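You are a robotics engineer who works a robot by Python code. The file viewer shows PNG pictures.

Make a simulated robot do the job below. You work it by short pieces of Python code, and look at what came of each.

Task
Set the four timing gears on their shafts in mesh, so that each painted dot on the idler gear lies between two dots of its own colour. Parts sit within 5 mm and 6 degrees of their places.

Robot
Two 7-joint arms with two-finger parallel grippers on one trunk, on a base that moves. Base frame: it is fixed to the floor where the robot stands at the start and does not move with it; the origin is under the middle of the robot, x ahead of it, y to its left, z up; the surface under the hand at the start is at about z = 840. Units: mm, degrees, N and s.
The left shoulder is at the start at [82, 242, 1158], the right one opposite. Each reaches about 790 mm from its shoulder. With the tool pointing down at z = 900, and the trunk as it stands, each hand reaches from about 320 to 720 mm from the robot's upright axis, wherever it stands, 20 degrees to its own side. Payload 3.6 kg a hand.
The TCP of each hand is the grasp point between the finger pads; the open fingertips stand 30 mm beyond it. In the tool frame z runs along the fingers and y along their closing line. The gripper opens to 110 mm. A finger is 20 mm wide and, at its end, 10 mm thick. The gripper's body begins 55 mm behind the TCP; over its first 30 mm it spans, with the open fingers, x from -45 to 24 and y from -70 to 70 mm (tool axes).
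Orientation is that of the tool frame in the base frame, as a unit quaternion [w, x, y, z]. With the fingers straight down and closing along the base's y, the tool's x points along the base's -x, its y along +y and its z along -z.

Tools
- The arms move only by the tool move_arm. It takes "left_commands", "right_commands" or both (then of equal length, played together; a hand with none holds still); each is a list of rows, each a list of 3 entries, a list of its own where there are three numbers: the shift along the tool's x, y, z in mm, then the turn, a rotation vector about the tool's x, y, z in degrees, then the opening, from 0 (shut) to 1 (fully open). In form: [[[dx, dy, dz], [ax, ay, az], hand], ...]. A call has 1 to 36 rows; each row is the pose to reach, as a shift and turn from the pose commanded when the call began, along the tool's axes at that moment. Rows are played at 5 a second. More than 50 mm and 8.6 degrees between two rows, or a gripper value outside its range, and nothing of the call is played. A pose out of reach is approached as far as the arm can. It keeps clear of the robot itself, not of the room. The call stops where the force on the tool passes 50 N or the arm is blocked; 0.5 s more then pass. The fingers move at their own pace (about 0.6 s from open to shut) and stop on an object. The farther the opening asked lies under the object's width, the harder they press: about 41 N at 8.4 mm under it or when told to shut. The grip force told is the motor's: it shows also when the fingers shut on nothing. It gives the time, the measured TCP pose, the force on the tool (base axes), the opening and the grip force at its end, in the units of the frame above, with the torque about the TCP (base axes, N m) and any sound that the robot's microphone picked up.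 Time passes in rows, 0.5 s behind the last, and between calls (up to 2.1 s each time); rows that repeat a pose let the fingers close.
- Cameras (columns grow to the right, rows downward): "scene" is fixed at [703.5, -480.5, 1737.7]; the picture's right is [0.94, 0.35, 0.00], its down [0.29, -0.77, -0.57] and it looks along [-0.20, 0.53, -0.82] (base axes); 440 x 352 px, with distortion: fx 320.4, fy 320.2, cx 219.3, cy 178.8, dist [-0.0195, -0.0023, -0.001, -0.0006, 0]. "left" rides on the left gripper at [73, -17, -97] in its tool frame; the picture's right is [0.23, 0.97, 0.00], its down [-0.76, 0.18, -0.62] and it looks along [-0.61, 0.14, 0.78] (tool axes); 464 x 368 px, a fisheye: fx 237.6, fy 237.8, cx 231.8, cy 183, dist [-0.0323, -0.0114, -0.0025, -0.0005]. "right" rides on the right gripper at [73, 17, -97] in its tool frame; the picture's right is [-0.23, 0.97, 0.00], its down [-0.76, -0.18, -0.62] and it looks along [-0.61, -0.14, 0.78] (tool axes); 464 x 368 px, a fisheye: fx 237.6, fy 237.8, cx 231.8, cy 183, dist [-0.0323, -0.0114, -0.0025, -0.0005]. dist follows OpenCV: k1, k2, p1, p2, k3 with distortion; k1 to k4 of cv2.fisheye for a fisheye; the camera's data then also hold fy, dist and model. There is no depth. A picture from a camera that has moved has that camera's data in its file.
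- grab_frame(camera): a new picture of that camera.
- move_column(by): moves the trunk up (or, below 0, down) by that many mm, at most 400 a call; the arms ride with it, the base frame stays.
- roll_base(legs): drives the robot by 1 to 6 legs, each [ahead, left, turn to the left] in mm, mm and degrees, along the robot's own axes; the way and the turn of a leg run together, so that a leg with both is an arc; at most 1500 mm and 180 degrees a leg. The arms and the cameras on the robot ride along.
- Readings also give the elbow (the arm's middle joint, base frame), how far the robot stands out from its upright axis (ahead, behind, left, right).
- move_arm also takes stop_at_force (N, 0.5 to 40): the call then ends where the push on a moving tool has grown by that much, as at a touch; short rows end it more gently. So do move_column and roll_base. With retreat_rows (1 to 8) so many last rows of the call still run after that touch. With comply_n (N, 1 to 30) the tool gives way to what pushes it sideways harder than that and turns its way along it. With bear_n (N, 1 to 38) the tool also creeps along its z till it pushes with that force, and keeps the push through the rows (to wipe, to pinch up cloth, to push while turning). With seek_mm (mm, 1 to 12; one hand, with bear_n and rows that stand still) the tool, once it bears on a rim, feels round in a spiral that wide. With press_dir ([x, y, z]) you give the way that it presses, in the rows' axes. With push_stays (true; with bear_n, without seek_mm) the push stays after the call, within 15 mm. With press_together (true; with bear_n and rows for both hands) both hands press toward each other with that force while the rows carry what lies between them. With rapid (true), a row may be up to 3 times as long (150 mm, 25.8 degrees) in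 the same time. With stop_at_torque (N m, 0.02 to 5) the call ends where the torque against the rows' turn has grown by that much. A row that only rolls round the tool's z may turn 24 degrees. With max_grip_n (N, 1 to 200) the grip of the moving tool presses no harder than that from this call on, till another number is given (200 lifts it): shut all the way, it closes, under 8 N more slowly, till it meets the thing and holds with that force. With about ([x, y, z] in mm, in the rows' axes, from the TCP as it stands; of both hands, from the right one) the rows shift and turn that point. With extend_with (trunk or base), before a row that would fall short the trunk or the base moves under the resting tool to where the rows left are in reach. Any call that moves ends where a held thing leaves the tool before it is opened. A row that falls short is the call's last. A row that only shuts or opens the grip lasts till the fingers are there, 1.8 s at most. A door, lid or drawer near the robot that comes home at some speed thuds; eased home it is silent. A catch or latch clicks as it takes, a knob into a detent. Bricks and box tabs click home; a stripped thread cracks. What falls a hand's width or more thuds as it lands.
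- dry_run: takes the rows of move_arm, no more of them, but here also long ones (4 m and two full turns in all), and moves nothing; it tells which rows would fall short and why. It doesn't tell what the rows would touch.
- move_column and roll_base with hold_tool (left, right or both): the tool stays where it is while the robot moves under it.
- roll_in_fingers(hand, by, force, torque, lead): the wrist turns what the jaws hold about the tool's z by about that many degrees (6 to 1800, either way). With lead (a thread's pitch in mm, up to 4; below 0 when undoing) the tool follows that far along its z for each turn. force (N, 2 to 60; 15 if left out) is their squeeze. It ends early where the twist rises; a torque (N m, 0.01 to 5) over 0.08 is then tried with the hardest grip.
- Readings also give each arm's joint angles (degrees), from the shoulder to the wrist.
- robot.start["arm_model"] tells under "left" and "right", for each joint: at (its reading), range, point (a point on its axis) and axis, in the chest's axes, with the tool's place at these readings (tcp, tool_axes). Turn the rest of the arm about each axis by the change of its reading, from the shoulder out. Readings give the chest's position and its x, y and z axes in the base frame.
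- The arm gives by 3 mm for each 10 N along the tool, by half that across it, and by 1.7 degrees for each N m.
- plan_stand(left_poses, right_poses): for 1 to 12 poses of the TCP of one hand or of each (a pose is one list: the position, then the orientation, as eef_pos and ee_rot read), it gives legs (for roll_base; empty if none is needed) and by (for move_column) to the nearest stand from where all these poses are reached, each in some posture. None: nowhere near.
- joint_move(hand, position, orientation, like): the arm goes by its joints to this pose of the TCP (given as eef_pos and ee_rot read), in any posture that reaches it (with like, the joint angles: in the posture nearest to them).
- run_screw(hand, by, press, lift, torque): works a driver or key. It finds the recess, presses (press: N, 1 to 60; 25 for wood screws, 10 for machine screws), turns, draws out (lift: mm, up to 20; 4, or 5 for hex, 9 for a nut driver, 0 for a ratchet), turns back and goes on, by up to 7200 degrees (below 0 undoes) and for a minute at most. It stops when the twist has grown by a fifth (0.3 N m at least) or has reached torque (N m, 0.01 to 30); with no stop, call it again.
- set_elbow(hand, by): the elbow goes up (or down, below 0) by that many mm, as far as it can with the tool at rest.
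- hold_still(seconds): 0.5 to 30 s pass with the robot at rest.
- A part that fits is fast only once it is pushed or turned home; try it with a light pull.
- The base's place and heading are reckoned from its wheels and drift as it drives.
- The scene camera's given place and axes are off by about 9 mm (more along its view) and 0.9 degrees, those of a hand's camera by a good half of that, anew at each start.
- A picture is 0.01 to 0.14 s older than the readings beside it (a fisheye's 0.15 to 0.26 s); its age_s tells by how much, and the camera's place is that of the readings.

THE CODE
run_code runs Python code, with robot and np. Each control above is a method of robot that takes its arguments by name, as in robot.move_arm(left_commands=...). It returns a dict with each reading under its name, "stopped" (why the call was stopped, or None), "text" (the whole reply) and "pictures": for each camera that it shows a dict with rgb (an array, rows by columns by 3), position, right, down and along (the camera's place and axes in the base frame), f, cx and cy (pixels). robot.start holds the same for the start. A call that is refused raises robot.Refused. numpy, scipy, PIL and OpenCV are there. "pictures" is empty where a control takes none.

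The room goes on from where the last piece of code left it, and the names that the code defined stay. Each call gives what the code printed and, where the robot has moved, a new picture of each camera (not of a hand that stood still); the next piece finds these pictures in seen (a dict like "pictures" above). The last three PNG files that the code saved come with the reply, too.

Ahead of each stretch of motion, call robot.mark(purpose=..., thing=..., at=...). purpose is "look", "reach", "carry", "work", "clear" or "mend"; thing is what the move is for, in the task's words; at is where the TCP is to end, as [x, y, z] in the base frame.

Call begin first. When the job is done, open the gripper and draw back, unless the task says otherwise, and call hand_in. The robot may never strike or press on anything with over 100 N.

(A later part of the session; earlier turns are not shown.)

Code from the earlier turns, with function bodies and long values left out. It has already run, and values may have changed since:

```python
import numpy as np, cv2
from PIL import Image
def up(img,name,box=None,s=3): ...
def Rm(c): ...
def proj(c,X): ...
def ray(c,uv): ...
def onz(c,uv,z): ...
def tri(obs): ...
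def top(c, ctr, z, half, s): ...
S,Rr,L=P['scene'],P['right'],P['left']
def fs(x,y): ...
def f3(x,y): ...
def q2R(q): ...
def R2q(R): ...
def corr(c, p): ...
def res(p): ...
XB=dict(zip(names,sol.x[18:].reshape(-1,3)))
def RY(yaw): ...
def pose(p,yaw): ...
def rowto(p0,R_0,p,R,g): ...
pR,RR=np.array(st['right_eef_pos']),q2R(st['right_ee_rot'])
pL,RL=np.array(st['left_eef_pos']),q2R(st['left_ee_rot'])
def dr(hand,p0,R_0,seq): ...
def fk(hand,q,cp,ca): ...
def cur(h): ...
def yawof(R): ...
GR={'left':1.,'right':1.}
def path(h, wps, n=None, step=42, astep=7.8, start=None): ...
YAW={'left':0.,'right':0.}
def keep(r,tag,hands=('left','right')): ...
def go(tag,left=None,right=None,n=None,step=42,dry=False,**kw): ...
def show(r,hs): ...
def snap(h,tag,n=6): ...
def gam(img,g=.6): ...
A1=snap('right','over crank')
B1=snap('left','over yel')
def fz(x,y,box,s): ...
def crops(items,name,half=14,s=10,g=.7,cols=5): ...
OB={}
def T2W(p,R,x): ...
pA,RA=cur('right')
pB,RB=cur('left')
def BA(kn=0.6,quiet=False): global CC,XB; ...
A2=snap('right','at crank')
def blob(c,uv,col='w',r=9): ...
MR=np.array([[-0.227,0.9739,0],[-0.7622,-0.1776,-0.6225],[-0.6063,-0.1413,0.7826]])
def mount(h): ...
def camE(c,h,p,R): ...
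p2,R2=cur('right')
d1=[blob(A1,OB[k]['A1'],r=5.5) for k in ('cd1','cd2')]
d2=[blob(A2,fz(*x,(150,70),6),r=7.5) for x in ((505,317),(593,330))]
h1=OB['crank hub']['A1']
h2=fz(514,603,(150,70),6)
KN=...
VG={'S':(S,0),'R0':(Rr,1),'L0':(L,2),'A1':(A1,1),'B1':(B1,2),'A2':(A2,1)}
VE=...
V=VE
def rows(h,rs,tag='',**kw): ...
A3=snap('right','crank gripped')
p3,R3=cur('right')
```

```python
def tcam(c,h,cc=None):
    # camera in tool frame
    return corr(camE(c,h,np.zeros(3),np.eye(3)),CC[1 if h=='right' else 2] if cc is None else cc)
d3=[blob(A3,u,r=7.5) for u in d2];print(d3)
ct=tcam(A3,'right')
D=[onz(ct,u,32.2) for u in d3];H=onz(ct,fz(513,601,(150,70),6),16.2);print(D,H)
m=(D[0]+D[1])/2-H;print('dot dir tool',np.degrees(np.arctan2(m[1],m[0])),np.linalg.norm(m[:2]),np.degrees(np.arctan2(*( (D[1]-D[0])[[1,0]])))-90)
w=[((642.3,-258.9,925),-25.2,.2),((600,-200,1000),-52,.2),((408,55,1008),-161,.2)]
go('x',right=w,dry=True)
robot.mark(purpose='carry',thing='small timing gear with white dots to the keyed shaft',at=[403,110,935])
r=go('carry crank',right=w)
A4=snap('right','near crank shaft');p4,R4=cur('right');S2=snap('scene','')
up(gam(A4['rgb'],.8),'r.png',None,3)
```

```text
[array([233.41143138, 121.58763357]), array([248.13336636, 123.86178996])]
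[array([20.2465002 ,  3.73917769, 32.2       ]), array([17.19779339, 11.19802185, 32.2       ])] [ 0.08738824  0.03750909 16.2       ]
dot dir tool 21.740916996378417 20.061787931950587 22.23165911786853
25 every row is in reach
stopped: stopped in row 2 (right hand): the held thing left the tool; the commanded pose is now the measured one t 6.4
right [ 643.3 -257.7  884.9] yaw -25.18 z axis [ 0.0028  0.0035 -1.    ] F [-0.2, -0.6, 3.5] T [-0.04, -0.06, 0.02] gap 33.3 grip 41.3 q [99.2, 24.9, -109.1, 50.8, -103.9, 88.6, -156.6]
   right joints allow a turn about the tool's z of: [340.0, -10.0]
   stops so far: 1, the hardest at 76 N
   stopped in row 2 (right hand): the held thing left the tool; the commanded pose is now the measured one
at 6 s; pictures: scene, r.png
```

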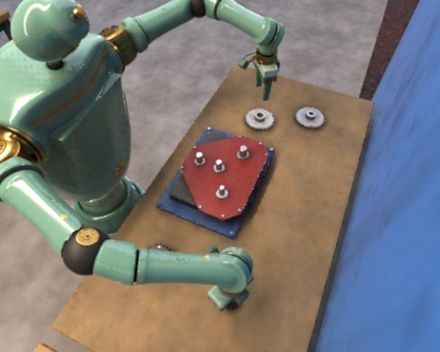

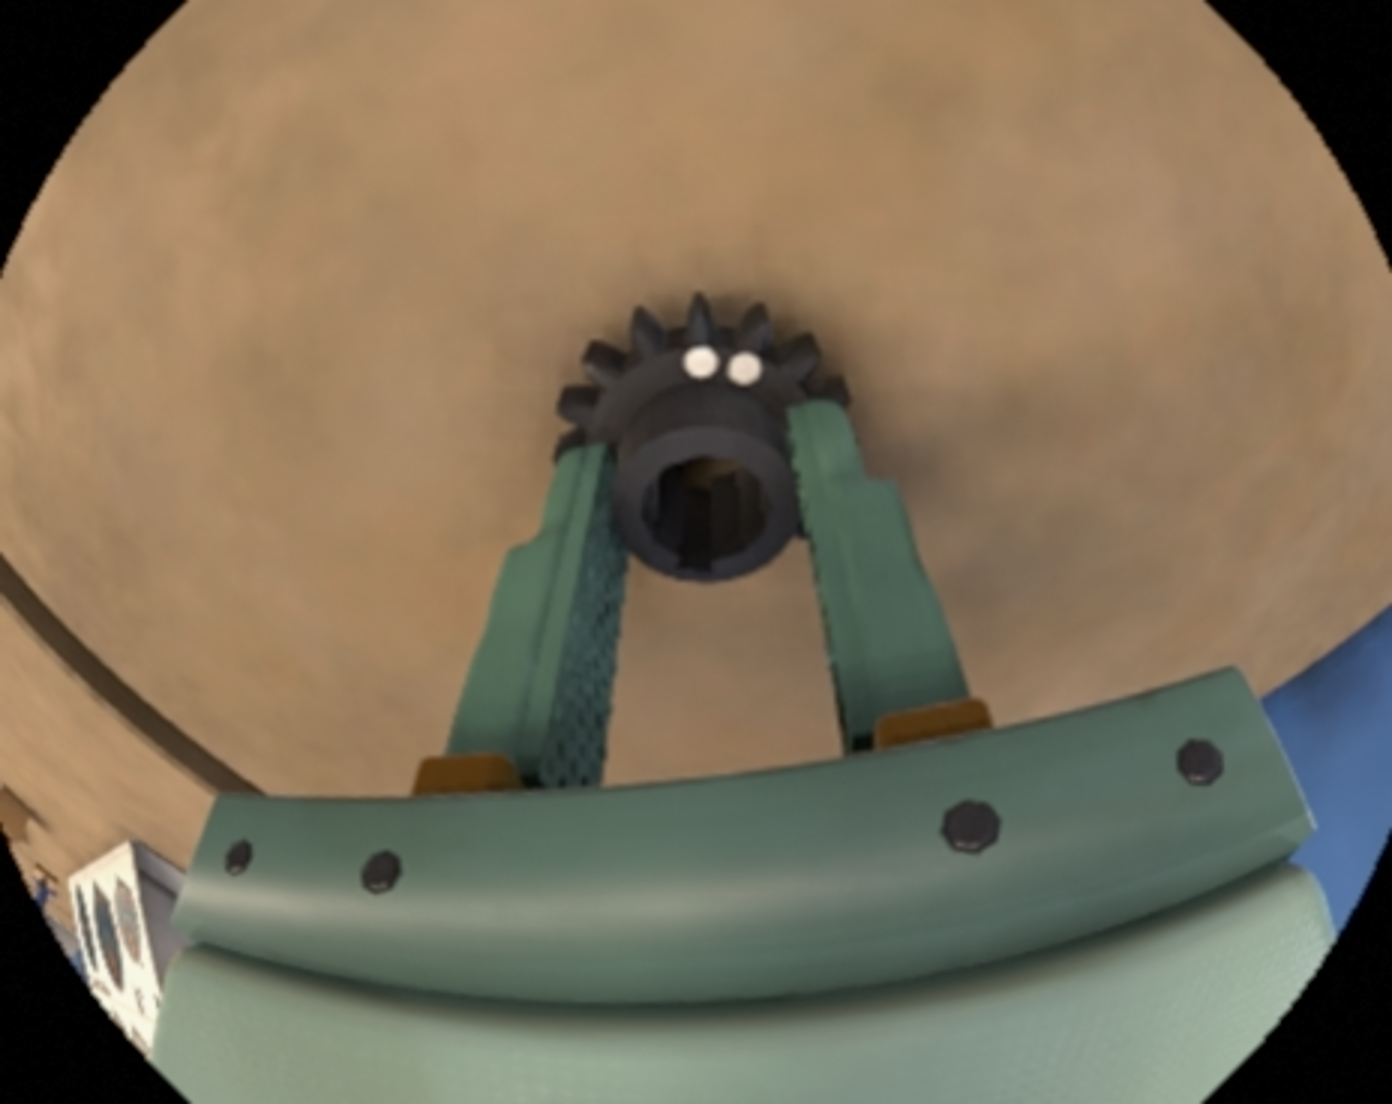

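```python
print(r['text'])
d4=[blob(A4,u,r=7.5) for u in d3];print(d3,d4)
c3=corr(camE(A3,'right',p3,R3),CC[1]);c4=corr(camE(A4,'right',p4,R4),CC[1])
for u,v in zip(d3,d4): print('if left on table',proj(c4,onz(c3,u,849)),'seen',v,'if held',u)
a=Image.fromarray(gam(A3['rgb'])).crop((175,85,295,205)).resize((720,720),Image.BICUBIC);b=Image.fromarray(gam(A4['rgb'])).crop((175,85,295,205)).resize((720,720),Image.BICUBIC)
Image.fromarray(np.hstack([a,b])).save('r.png')
A4b=snap('right','x');print([blob(A4b,u,r=7.5) for u in d3],A4b['position'],A4['position'],A3['position'])
```

```text
t: 6.4
left_eef_pos: [516.4, 408.9, 1009.9]
left_ee_rot: [0.002, -0.301, 0.954, 0.0]
left_wrist_force: [0.6, 0.7, -1.1]
left_torque: [0.02, 0.05, -0.02]
left_finger_gap: 66.2
left_grasp_force: 0.1
left_joint angles: [117.4, 63.0, -106.5, 90.1, 132.2, -108.1, 95.5]
left_elbow: [240.8, 507.5, 1198.7]
right_eef_pos: [643.3, -257.7, 884.9]
right_ee_rot: [0.001, 0.218, 0.976, 0.002]
right_wrist_force: [-0.2, -0.6, 3.5]
right_torque: [-0.04, -0.06, 0.02]
right_finger_gap: 33.3
right_grasp_force: 41.3
right_joint angles: [99.2, 24.9, -109.1, 50.8, -103.9, 88.6, -156.6]
right_elbow: [377.4, -350.5, 1143.2]
right joints allow a turn about the tool's z of: [340.0, -10.0]
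trunk travel left (down, up): [-274.0, 489.0]
robot x, y, heading: [-0.1, -0.7, -0.1]
stands out: [690.0, 272.0, 575.0, 420.0]
chest position: [62.3, -0.2, 1161.9]
chest axes: [[0.9851, -0.0001, -0.1719], [0.0001, 1.0, 0.0], [0.1719, 0.0, 0.9851]]
stops so far: 1, the hardest at 76 N
stopped in row 2 (right hand): the held thing left the tool; the commanded pose is now the measured one
[array([233.41143138, 121.58763357]), array([248.13336636, 123.86178996])] [array([233.15674033, 120.13652686]), array([247.71116071, 122.2984375 ])]
if left on table [230.50013408 119.01815412] seen [233.15674033 120.13652686] if held [233.41143138 121.58763357]
if left on table [244.88530061 121.20941752] seen [247.71116071 122.2984375 ] if held [248.13336636 123.86178996]
[array([233.15771241, 120.13691705]), array([247.71468096, 122.30179076])] [ 584.  -211.4  979.6] [ 584.  -211.4  979.6] [ 584.8 -210.3  978.4]
at 6 s; pictures: r.png
```

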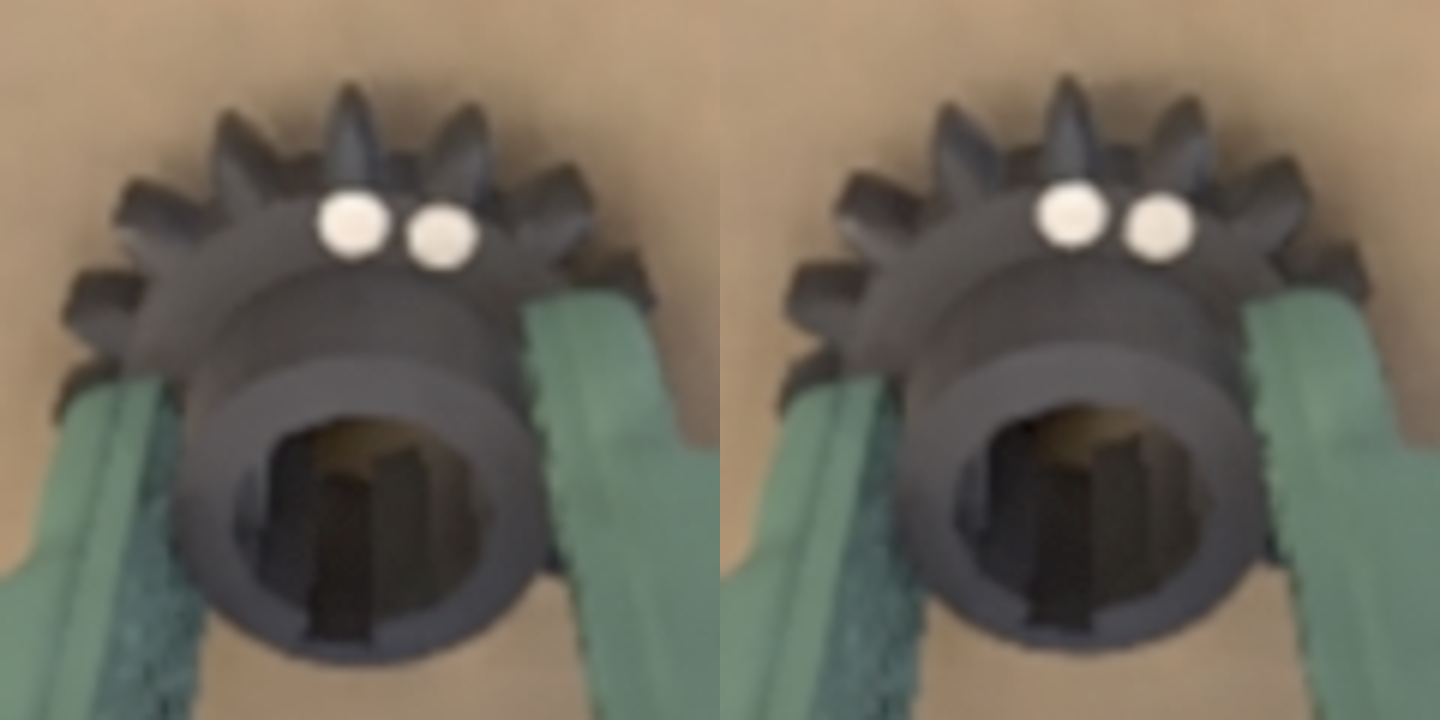

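```python
robot.mark(purpose='carry',thing='small timing gear with white dots to the keyed shaft',at=[403,110,935])
r=rows('right',[[[0,0,-z],[0,0,0],0.2] for z in (1.5,4,8,12,12,12)])
A5=snap('right','lifted');p5,R5=cur('right')
print([blob(A5,u,r=7.5) for u in d4])
b=Image.fromarray(gam(A5['rgb'])).crop((175,85,295,205)).resize((720,720),Image.BICUBIC)
a=Image.fromarray(gam(A4['rgb'])).crop((175,85,295,205)).resize((720,720),Image.BICUBIC)
Image.fromarray(np.hstack([a,b])).save('r.png')
```

```text
stopped: None t 7.7
right [ 642.7 -257.8  894.1] yaw -25.18 z axis [ 0.0024  0.0015 -1.    ] F [0.2, -0.3, -3.5] T [0.02, -0.01, 0.01] gap 33.3 grip 41.2 q [100.5, 25.4, -109.4, 52.1, -104.0, 89.7, -156.3]
   right joints allow a turn about the tool's z of: [340.0, -10.0]
   stops so far: 1, the hardest at 76 N
[array([233.12397278, 120.15241182]), array([247.71621037, 122.31227853])]
at 8 s; pictures: scene, right, r.png
```

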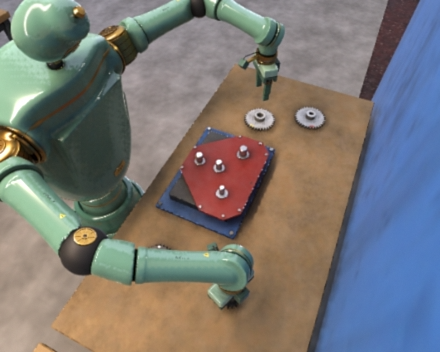

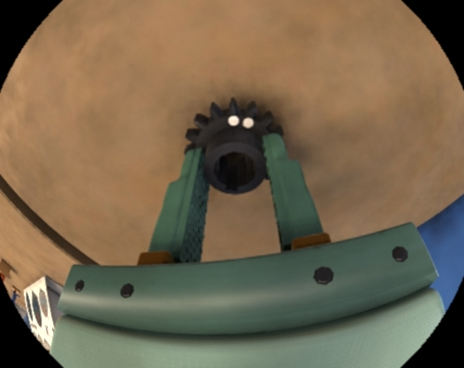

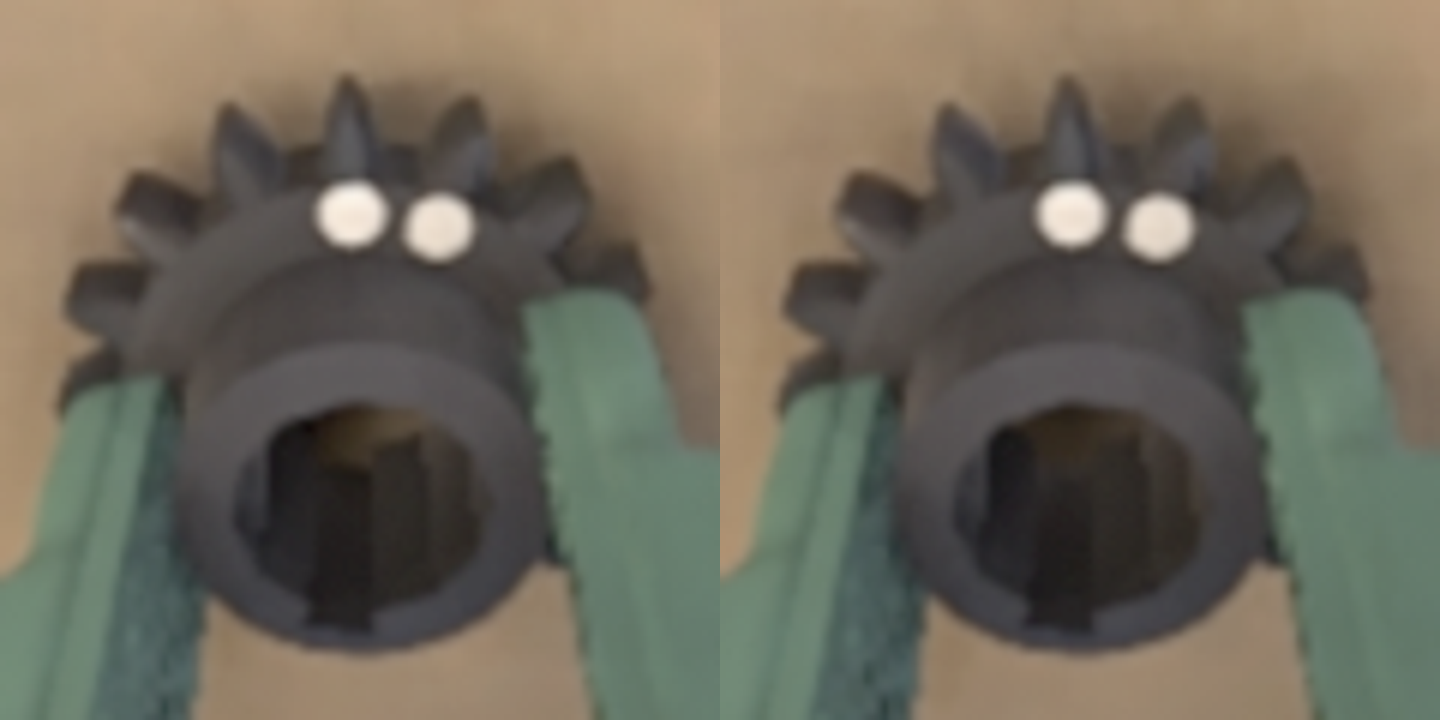

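```python
w=[((642.5,-258,925),-27,.2),((600,-200,1000),-54,.2),((408,55,1010),-161,.2)]
go('x',right=w,dry=True)
r=go('carry crank',right=w)
A6=snap('right','near crank shaft');p6,R6=cur('right');S2=snap('scene','')
print([blob(A6,u,r=7.5) for u in d4])
up(gam(A6['rgb'],.8),'r.png',None,3)
```

```text
22 every row is in reach
stopped: stopped in row 6 (right hand): the held thing left the tool; the commanded pose is now the measured one t 9.3
right [ 615.3 -223.1  990.3] yaw -44.41 z axis [ 0.0019 -0.0008 -1.    ] F [-0.5, 0.4, 0.5] T [0.01, -0.01, -0.01] gap 22.0 grip 0.0 q [112.2, 28.4, -108.8, 66.5, -105.5, 99.3, -130.5]
   right joints allow a turn about the tool's z of: [320.0, -40.0]
   stops so far: 1, the hardest at 76 N
   stopped in row 6 (right hand): the held thing left the tool; the commanded pose is now the measured one
[array([229.76781568, 112.13673102]), array([249.3713811 , 121.33998254])]
at 9 s; pictures: scene, right, r.png
```

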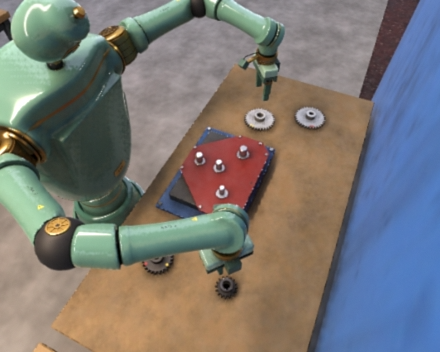

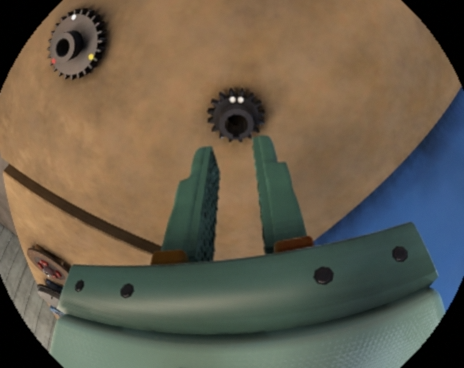

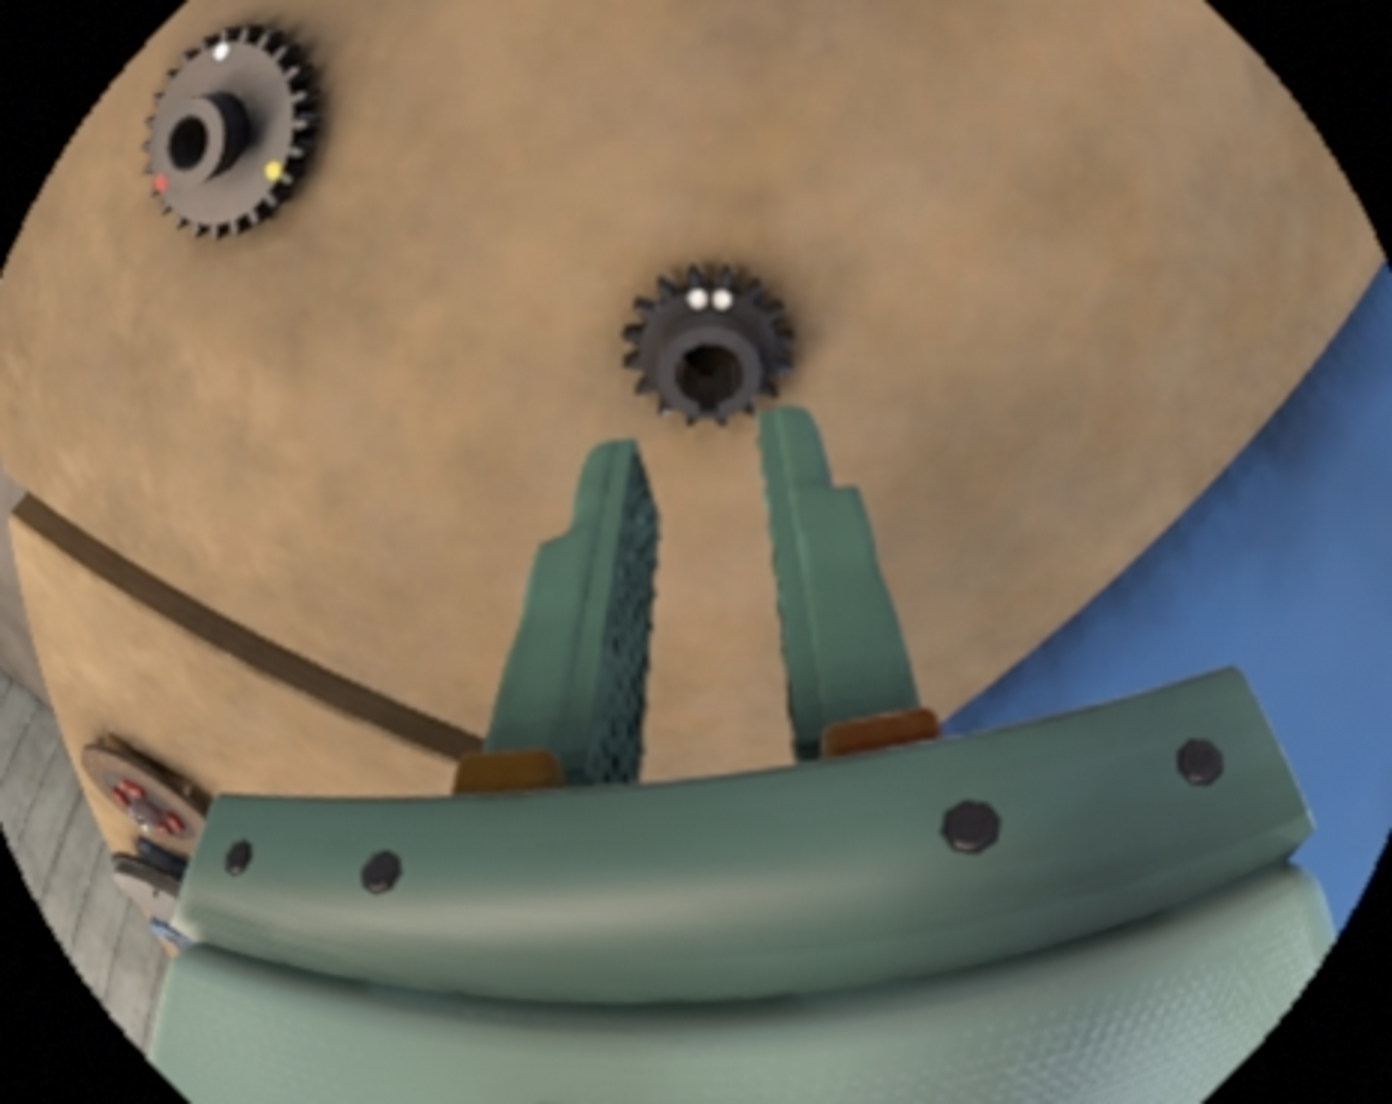

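```python
print(r['text'][-500:])
YAW['right']=-25.
rs=path('right',w,None,42,start=(p5,R5))
for x in rs[:9]: print(np.round(x[0],1),np.round(x[1],1),repr(x[2]))
print(set(x[2] for x in rs))
YAW['right']=-44.4
ims=[]
for cc,col in ((CC[1],(255,0,0)),(np.array([1.15,0.04,4.43,-0.24,-0.28,-0.16]),(0,0,255)),(np.zeros(6),(255,255,0))):
    ct=tcam(A6,'right',cc)
    if not ims: im=cv2.resize(gam(A6['rgb'],.8),None,fx=3,fy=3,interpolation=cv2.INTER_CUBIC);ims=[im]
    def pl(X): cv2.polylines(im,[((proj(ct,np.array(X,float))+.5)*3-.5).round().astype(np.int32)],False,col,1,cv2.LINE_AA)
    pl([(24,y,-55) for y in range(-70,71,5)])
    for s in (-11,11): pl([(10,s,z) for z in range(-55,31,5)]+[(-10,s,z) for z in range(30,-56,-5)])
Image.fromarray(im[300:900,300:1100]).resize((1600,1200)).save('r.png')
```

```text
.5]
right_elbow: [364.3, -366.6, 1208.1]
right joints allow a turn about the tool's z of: [320.0, -40.0]
trunk travel left (down, up): [-274.0, 489.0]
robot x, y, heading: [-0.0, -0.8, -0.1]
stands out: [672.0, 272.0, 574.0, 441.0]
chest position: [62.6, -1.8, 1161.4]
chest axes: [[0.9849, -0.0001, -0.1729], [0.0002, 1.0, 0.0006], [0.1729, -0.0006, 0.9849]]
stops so far: 1, the hardest at 76 N
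stopped in row 6 (right hand): the held thing left the tool; the commanded pose is now the measured one
[ -0.1  -0.1 -10.3] [0.1 0.1 0.4] 0.2
[  0.4  -0.1 -35.8] [0.1 0.1 2.4] 0.2
[  9.9   5.1 -62.8] [0.1 0.1 7.8] 0.2
[ 28.5  15.4 -86.1] [ 0.1  0.1 15.4] 0.2
[  49.9   27.2 -101.7] [ 0.2  0.1 23.6] 0.2
[  68.4   37.3 -106.4] [ 0.2  0.  31. ] 0.2
[  85.7   46.5 -107.8] [ 0.2  0.  38. ] 0.2
[ 103.    55.9 -109.1] [ 0.2  0.  45. ] 0.2
[ 120.5   65.2 -110.3] [ 0.2  0.  52. ] 0.2
{0.2}
at 9 s; pictures: r.png
```

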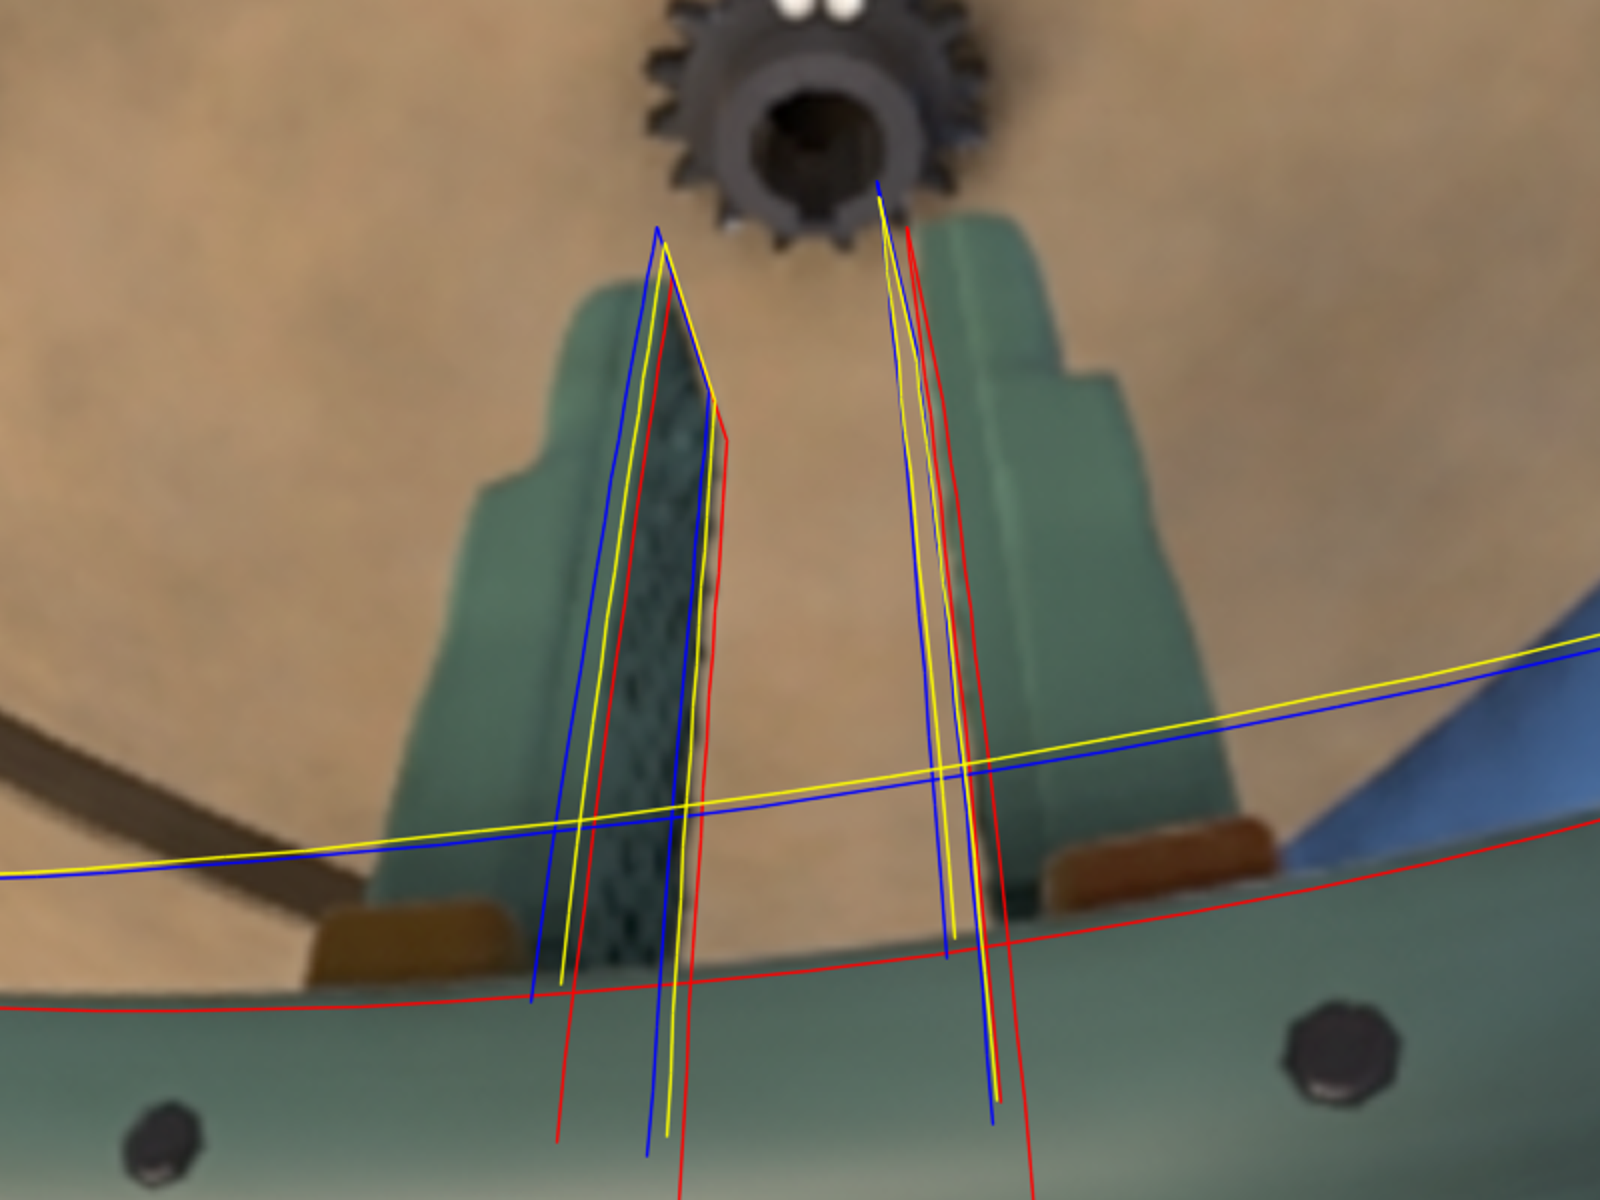

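```python
V['A6']=(camE(A6,'right',p6,R6),1)
OB['idl white']['A6']=blob(A6,f3(220,51),'w',4);OB['idl yel']['A6']=blob(A6,f3(273,171),'y',4.5);OB['idl red']['A6']=blob(A6,f3(160,184),'r',4)
OB['idler hub']['A6']=f3(188,142)
BA(.8,True)
for k in ('idler hub','idl white','idl yel','idl red','crank hub','cd1','crank top'): print(k,XB[k].round(1))
c6=corr(V['A6'][0],CC[1]);zf=XB['idl white'][2];zh=XB['idler hub'][2]
e=[blob(A6,f3(*u),'w',4.2) for u in ((697,298),(722,299))]
D=[onz(c6,u,zf) for u in e];H=onz(c6,f3(709,371),zh);m=(D[0]+D[1])/2-H
print(D,H,np.degrees(np.arctan2(m[1],m[0])))
Image.fromarray(np.hstack([gam(top(c6,H,z,45,7)) for z in (zf,zh)])).save('t.png')
# side view of the gear's hub from the start pictures
a=Image.fromarray(gam(A6['rgb'],.6)).crop((40,0,120,85)).resize((800,850),Image.BICUBIC);a.save('r.png')
```

```text
cost 125.81005822996863
[[-2.44  3.4   7.1   0.08 -0.3  -0.33]
 [-0.58 -4.91 10.21 -0.03 -0.52 -0.2 ]
 [ 0.88 -4.86  5.14 -0.9  -0.36  0.06]]
[[0.4, -0.1], [1.4, 2.2], [-0.5, -0.7], [-0.4, 0.2], [0.3, 2.2], [-0.0, -1.4], [-0.1, 0.2], [-0.0, -1.1], [-0.2, 0.4], [0.2, -0.3], [-0.2, -0.1], [-0.4, -0.3], [-0.5, 1.5], [0.6, 0.1], [-0.3, -0.7], [1.5, 3.0], [-0.2, -0.8]]
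idler hub [ 412.  -232.4  861.7]
idl white [ 400.6 -198.9  846.4]
idl yel [ 447.1 -236.9  846.2]
idl red [ 390.1 -258.   846.3]
crank hub [ 643.8 -260.2  862.5]
cd1 [ 626.7 -247.7  846.5]
crank top [403.4 109.3 920.4]
[array([ 615.00761362, -227.36576799,  846.43877485]), array([ 622.0572844 , -223.16033602,  846.43877485])] [ 629.31523083 -242.48570166  861.6673782 ] 122.04991969821913
at 9 s; pictures: t.png, r.png
```

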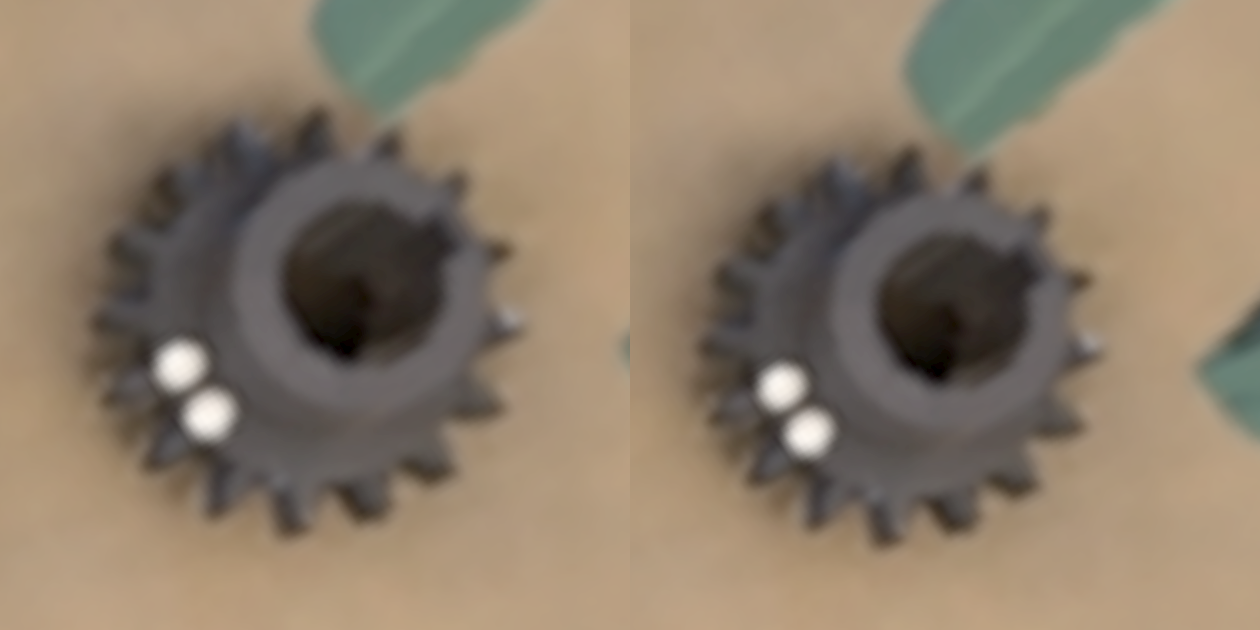

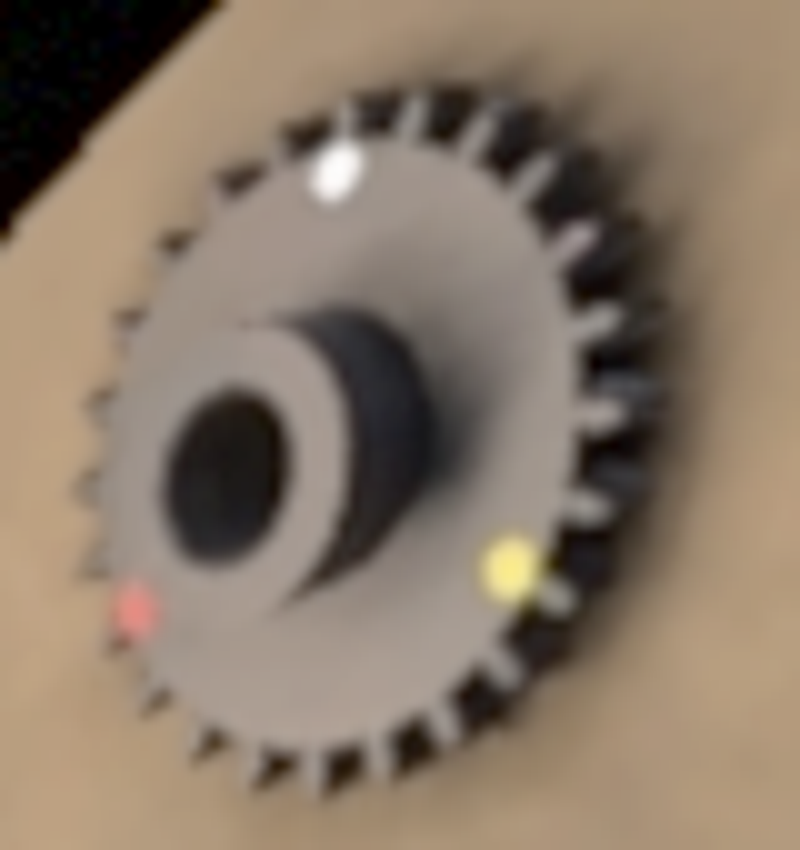

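```python
print(A6['position'],V['A6'][0]['position'],A6['age_s'])
del V['A6']
keepA6={k:OB[k].pop('A6') for k in list(OB) if 'A6' in OB[k]}
BA(.8,True)
for lab,c in (('given',A6),('eef',camE(A6,'right',p6,R6))):
    print(lab,[(proj(corr(c,CC[1]),XB[k])-u).round(1) for k,u in keepA6.items()])
robot.mark(purpose='mend',thing='small timing gear with white dots, slipped out: grip it anew',at=[629,-240,885])
r=go('regrip',right=[((629,-240,925),-36,.5)])
A7=snap('right','over crank 2');p7,R7=cur('right')
print(R7.T@(A7['position']-p7))
up(gam(A7['rgb']),'r.png',(170,60,300,190),8)
```

```text
[ 577.4 -158.8 1085.9] [ 574.87075996 -159.79735126 1087.17750622] 0.239
cost 39.08674505734063
[[-3.19  4.29 11.68  0.21 -0.27 -0.27]
 [-0.93 -5.26 10.51 -0.17 -0.33 -0.23]
 [ 0.88 -4.92  4.75 -0.94 -0.37  0.04]]
[[0.1, -0.2], [1.1, 2.1], [-0.5, -0.7], [-0.8, 0.1], [-0.2, 2.1], [0.1, -1.4], [-0.1, 0.3], [-0.2, -1.1], [-0.3, 0.3], [0.5, -0.3], [0.1, -0.2], [-0.5, -0.3], [-0.6, 1.5], [0.8, 0.1], [-0.5, -0.8], [1.2, 3.0], [-0.2, -0.8]]
given [array([ -3. , -17.7]), array([ -3.5, -16.8]), array([  0.4, -17.5]), array([ -3.5, -16.6])]
eef [array([ -0.2, -18.5]), array([ -1.1, -17.6]), array([  3.3, -18.2]), array([ -0.5, -17.1])]
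stopped: None t 10.2
right [ 627.1 -240.3  923.9] yaw -36.00 z axis [ 0.0006  0.0019 -1.    ] F [0.7, 0.0, 0.0] T [-0.02, 0.01, -0.02] gap 54.8 grip 0.0 q [104.7, 27.3, -109.4, 60.4, -105.1, 92.4, -140.6]
   right joints allow a turn about the tool's z of: [320.0, -30.0]
   stops so far: 1, the hardest at 76 N
[ 70.98385911  20.22313921 -96.81785159]
at 10 s; pictures: scene, right, r.png
```

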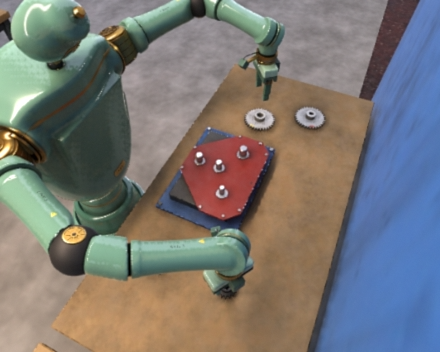

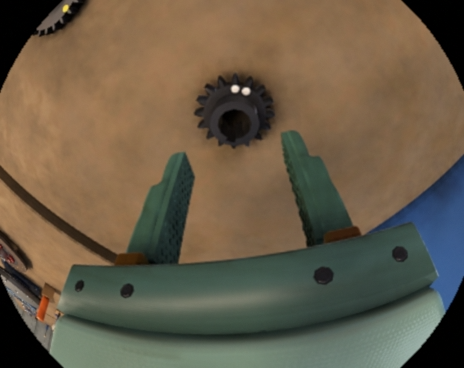

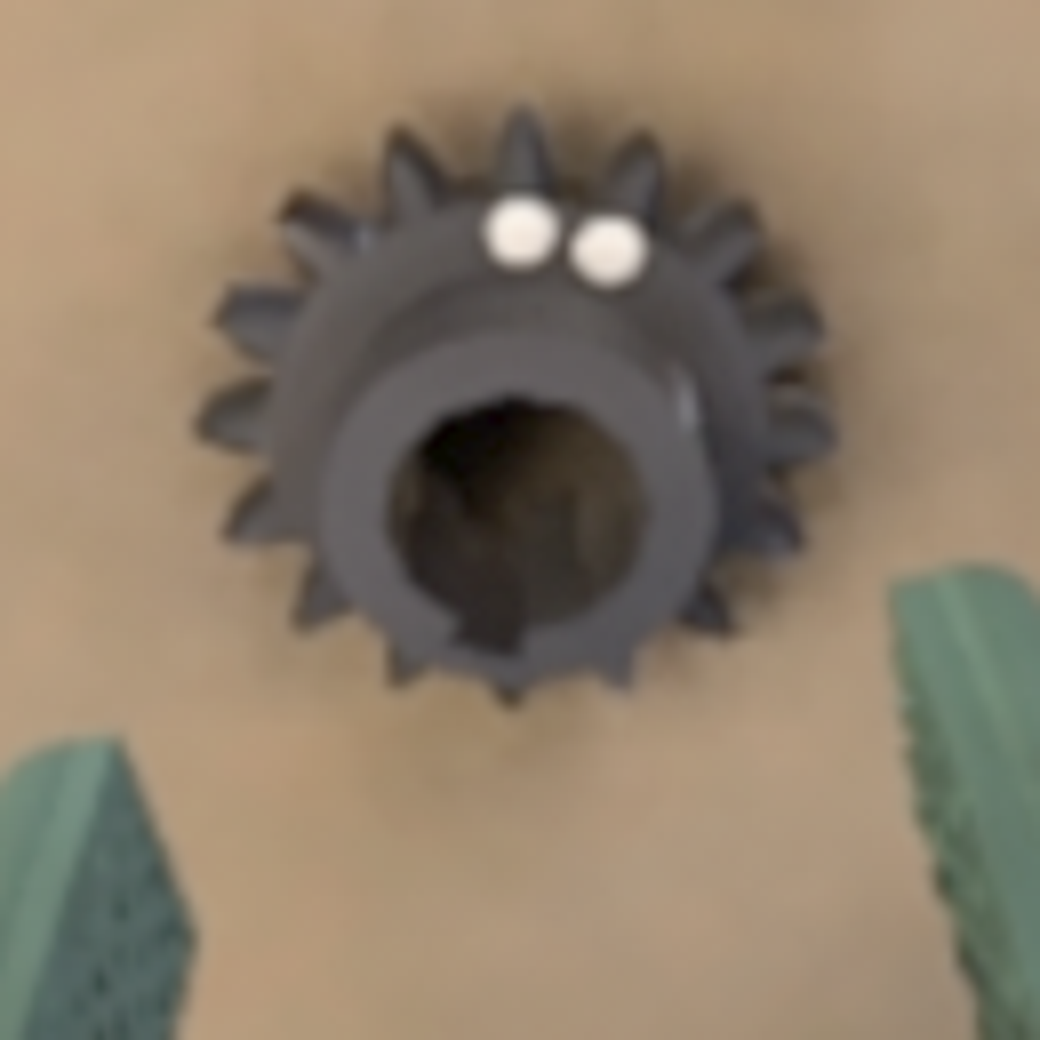

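```python
c7=corr(camE(A7,'right',p7,R7),CC[1])
e=[blob(A7,fz(*u,(170,60),8),'w',6) for u in ((521,232),(608,251))]
D=[onz(c7,u,848.7) for u in e];H=onz(c7,fz(519,510,(170,60),8),864.8);m=(D[0]+D[1])/2-H
print(D,H,np.degrees(np.arctan2(m[1],m[0])),np.linalg.norm(m[:2]))
r=go('regrip',right=[((H[0],H[1],900),-36,.45),((H[0],H[1],883.7),-36,.45)],n=4)
A8=snap('right','at crank 2');p8,R8=cur('right')
ct=tcam(A8,'right')
up(gam(A8['rgb']),'r.png',(150,70,330,230),6)
```

```text
[array([ 609.21522157, -219.60779464,  848.7       ]), array([ 616.00965984, -215.90378482,  848.7       ])] [ 622.13021283 -234.7669966   864.8       ] 119.22701784153118 19.492797269213963
stopped: None t 11.5
right [ 625.  -235.3  884.4] yaw -36.00 z axis [ 0.0013 -0.0088 -1.    ] F [0.0, 0.3, 0.0] T [0.02, 0.01, 0.01] gap 49.9 grip 0.0 q [100.5, 26.8, -109.3, 60.8, -106.2, 87.9, -137.1]
   right joints allow a turn about the tool's z of: [330.0, -30.0]
   stops so far: 1, the hardest at 76 N
at 11 s; pictures: scene, right, r.png
```

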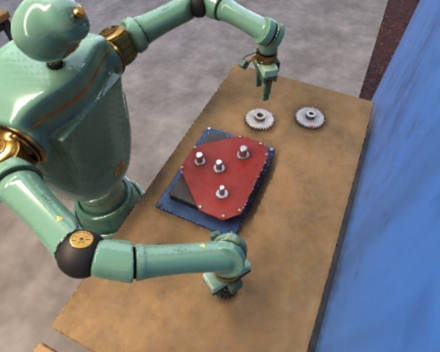

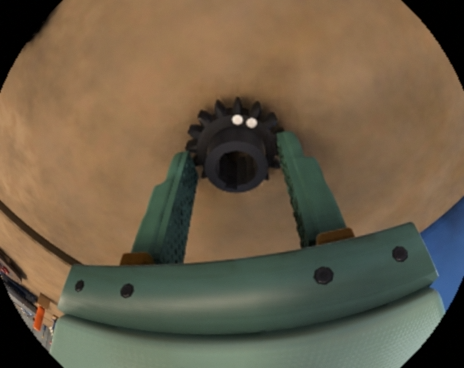

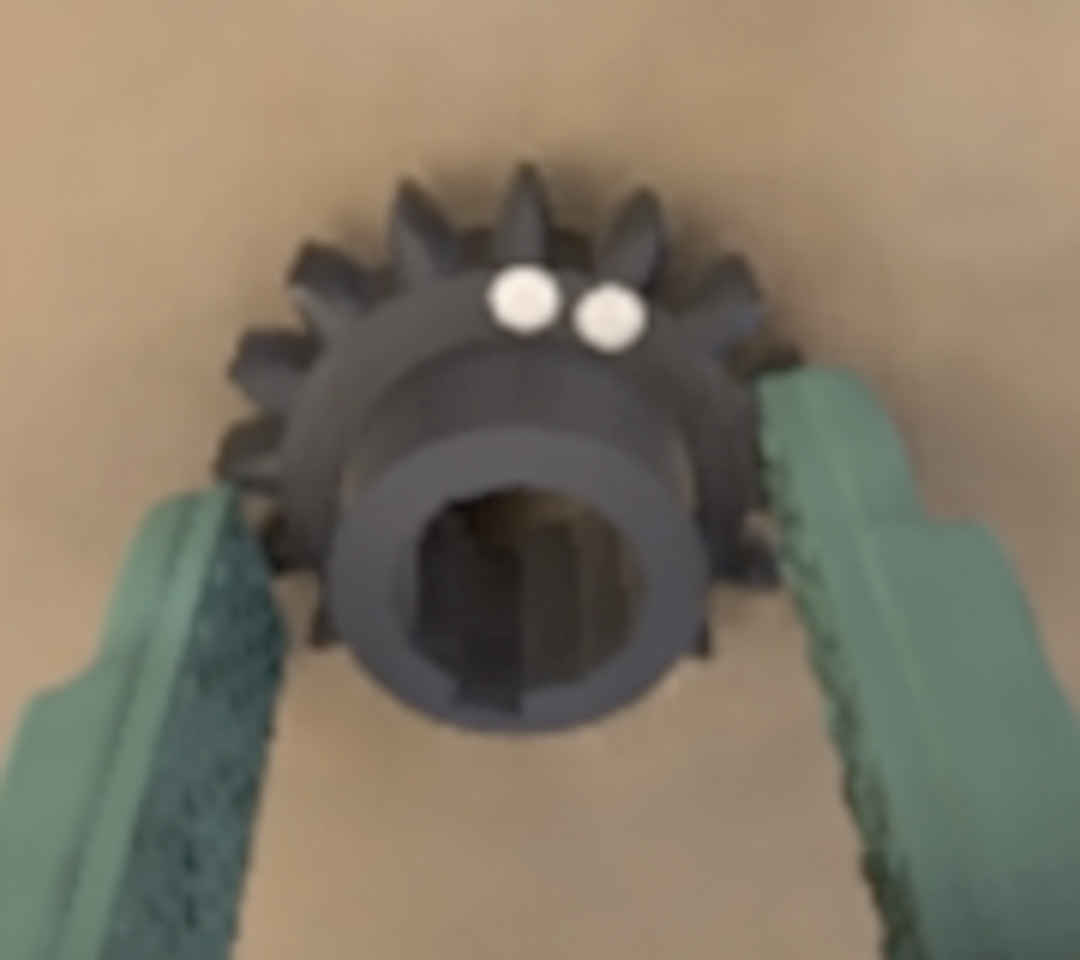

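```python
r=rows('right',[[[0,0,0],[0,0,0],0.0]],max_grip_n=38)
A9=snap('right','crank gripped 2');p9,R9=cur('right')
e8=[blob(A8,fz(*u,(150,70),6),'w',7.5) for u in ((524,298),(610,317))];e9=[blob(A9,u,'w',7.5) for u in e8];print(e8,e9)
up(gam(A9['rgb']),'r.png',(150,70,330,230),6)
```

```text
stopped: None t 12.0
right [ 625.3 -235.3  884.6] yaw -35.89 z axis [ 0.0013 -0.0088 -1.    ] F [-1.6, -0.5, 0.8] T [-0.03, 0.0, -0.01] gap 33.3 grip 40.8 q [100.5, 26.7, -109.4, 60.6, -106.2, 88.0, -137.3]
   right joints allow a turn about the tool's z of: [330.0, -30.0]
   stops so far: 1, the hardest at 76 N
[array([236.9652524 , 119.17478503]), array([251.1732896 , 122.27238131])] [array([235.7175955 , 119.03813897]), array([250.06163462, 122.02440139])]
at 12 s; pictures: scene, right, r.png
```

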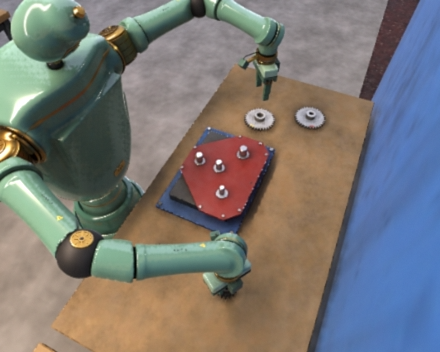

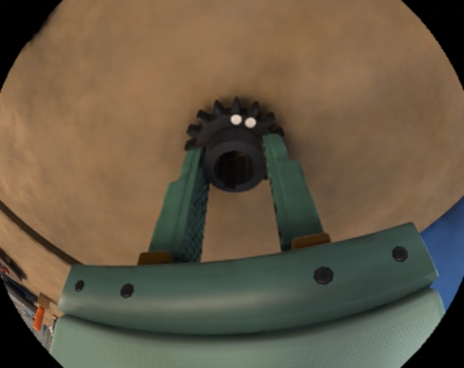

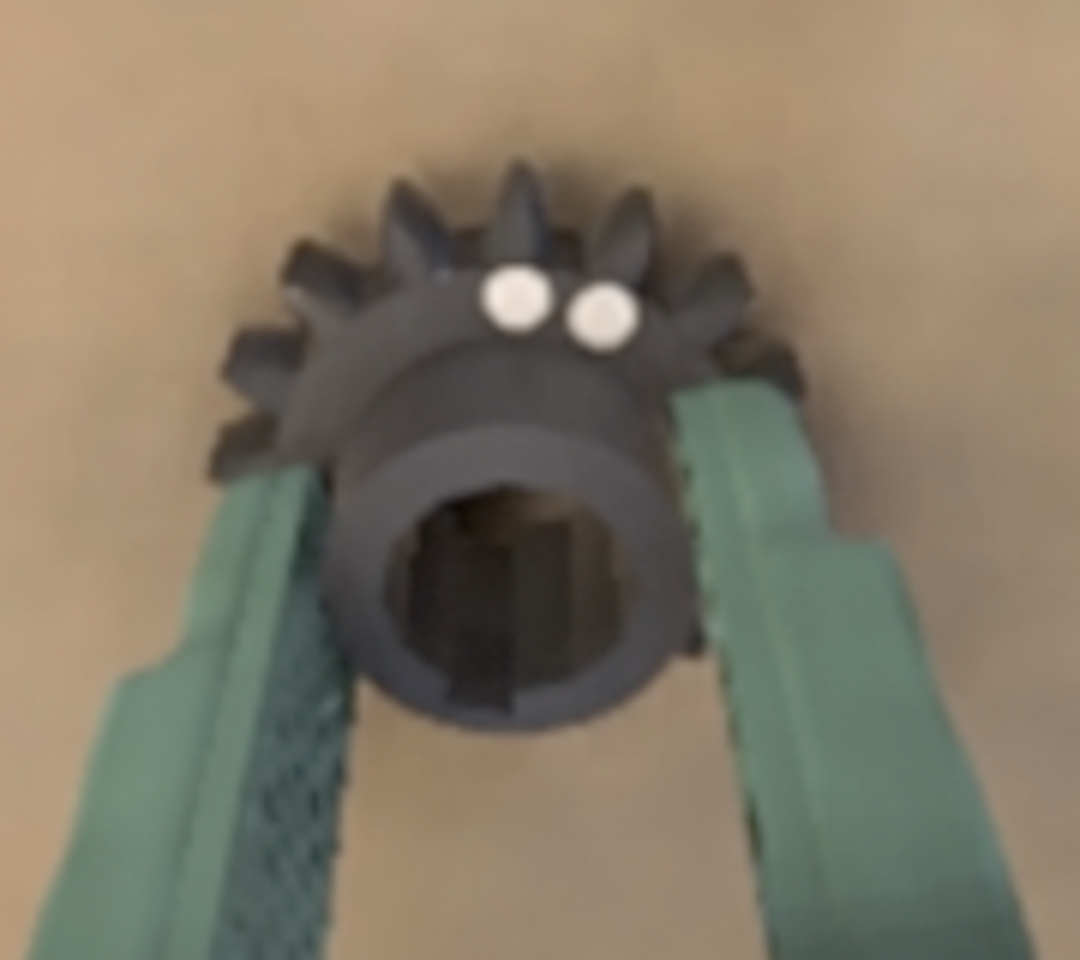

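```python
robot.mark(purpose='carry',thing='small timing gear with white dots to the keyed shaft',at=[403,110,935])
r=go('carry crank',right=[((624,-233,902),-38,0),((585,-160,925),-80,0)],n=9)
A10=snap('right','low carry');p10,R10=cur('right')
print([blob(A10,u,r=7.5) for u in e9])
up(gam(A10['rgb'],.8),'r.png',None,3)
```

```text
stopped: None t 14.1
right [ 584.5 -158.4  925.3] yaw -80.02 z axis [-0.0043  0.001  -1.    ] F [0.4, 0.4, -3.1] T [0.02, 0.03, 0.0] gap 33.3 grip 40.6 q [104.2, 25.5, -105.2, 75.1, -110.5, 93.5, -79.7]
   right joints allow a turn about the tool's z of: [270.0, -90.0]
   stops so far: 1, the hardest at 76 N
[array([235.69846764, 118.90868025]), array([250.15817639, 121.83165045])]
at 14 s; pictures: scene, right, r.png
```

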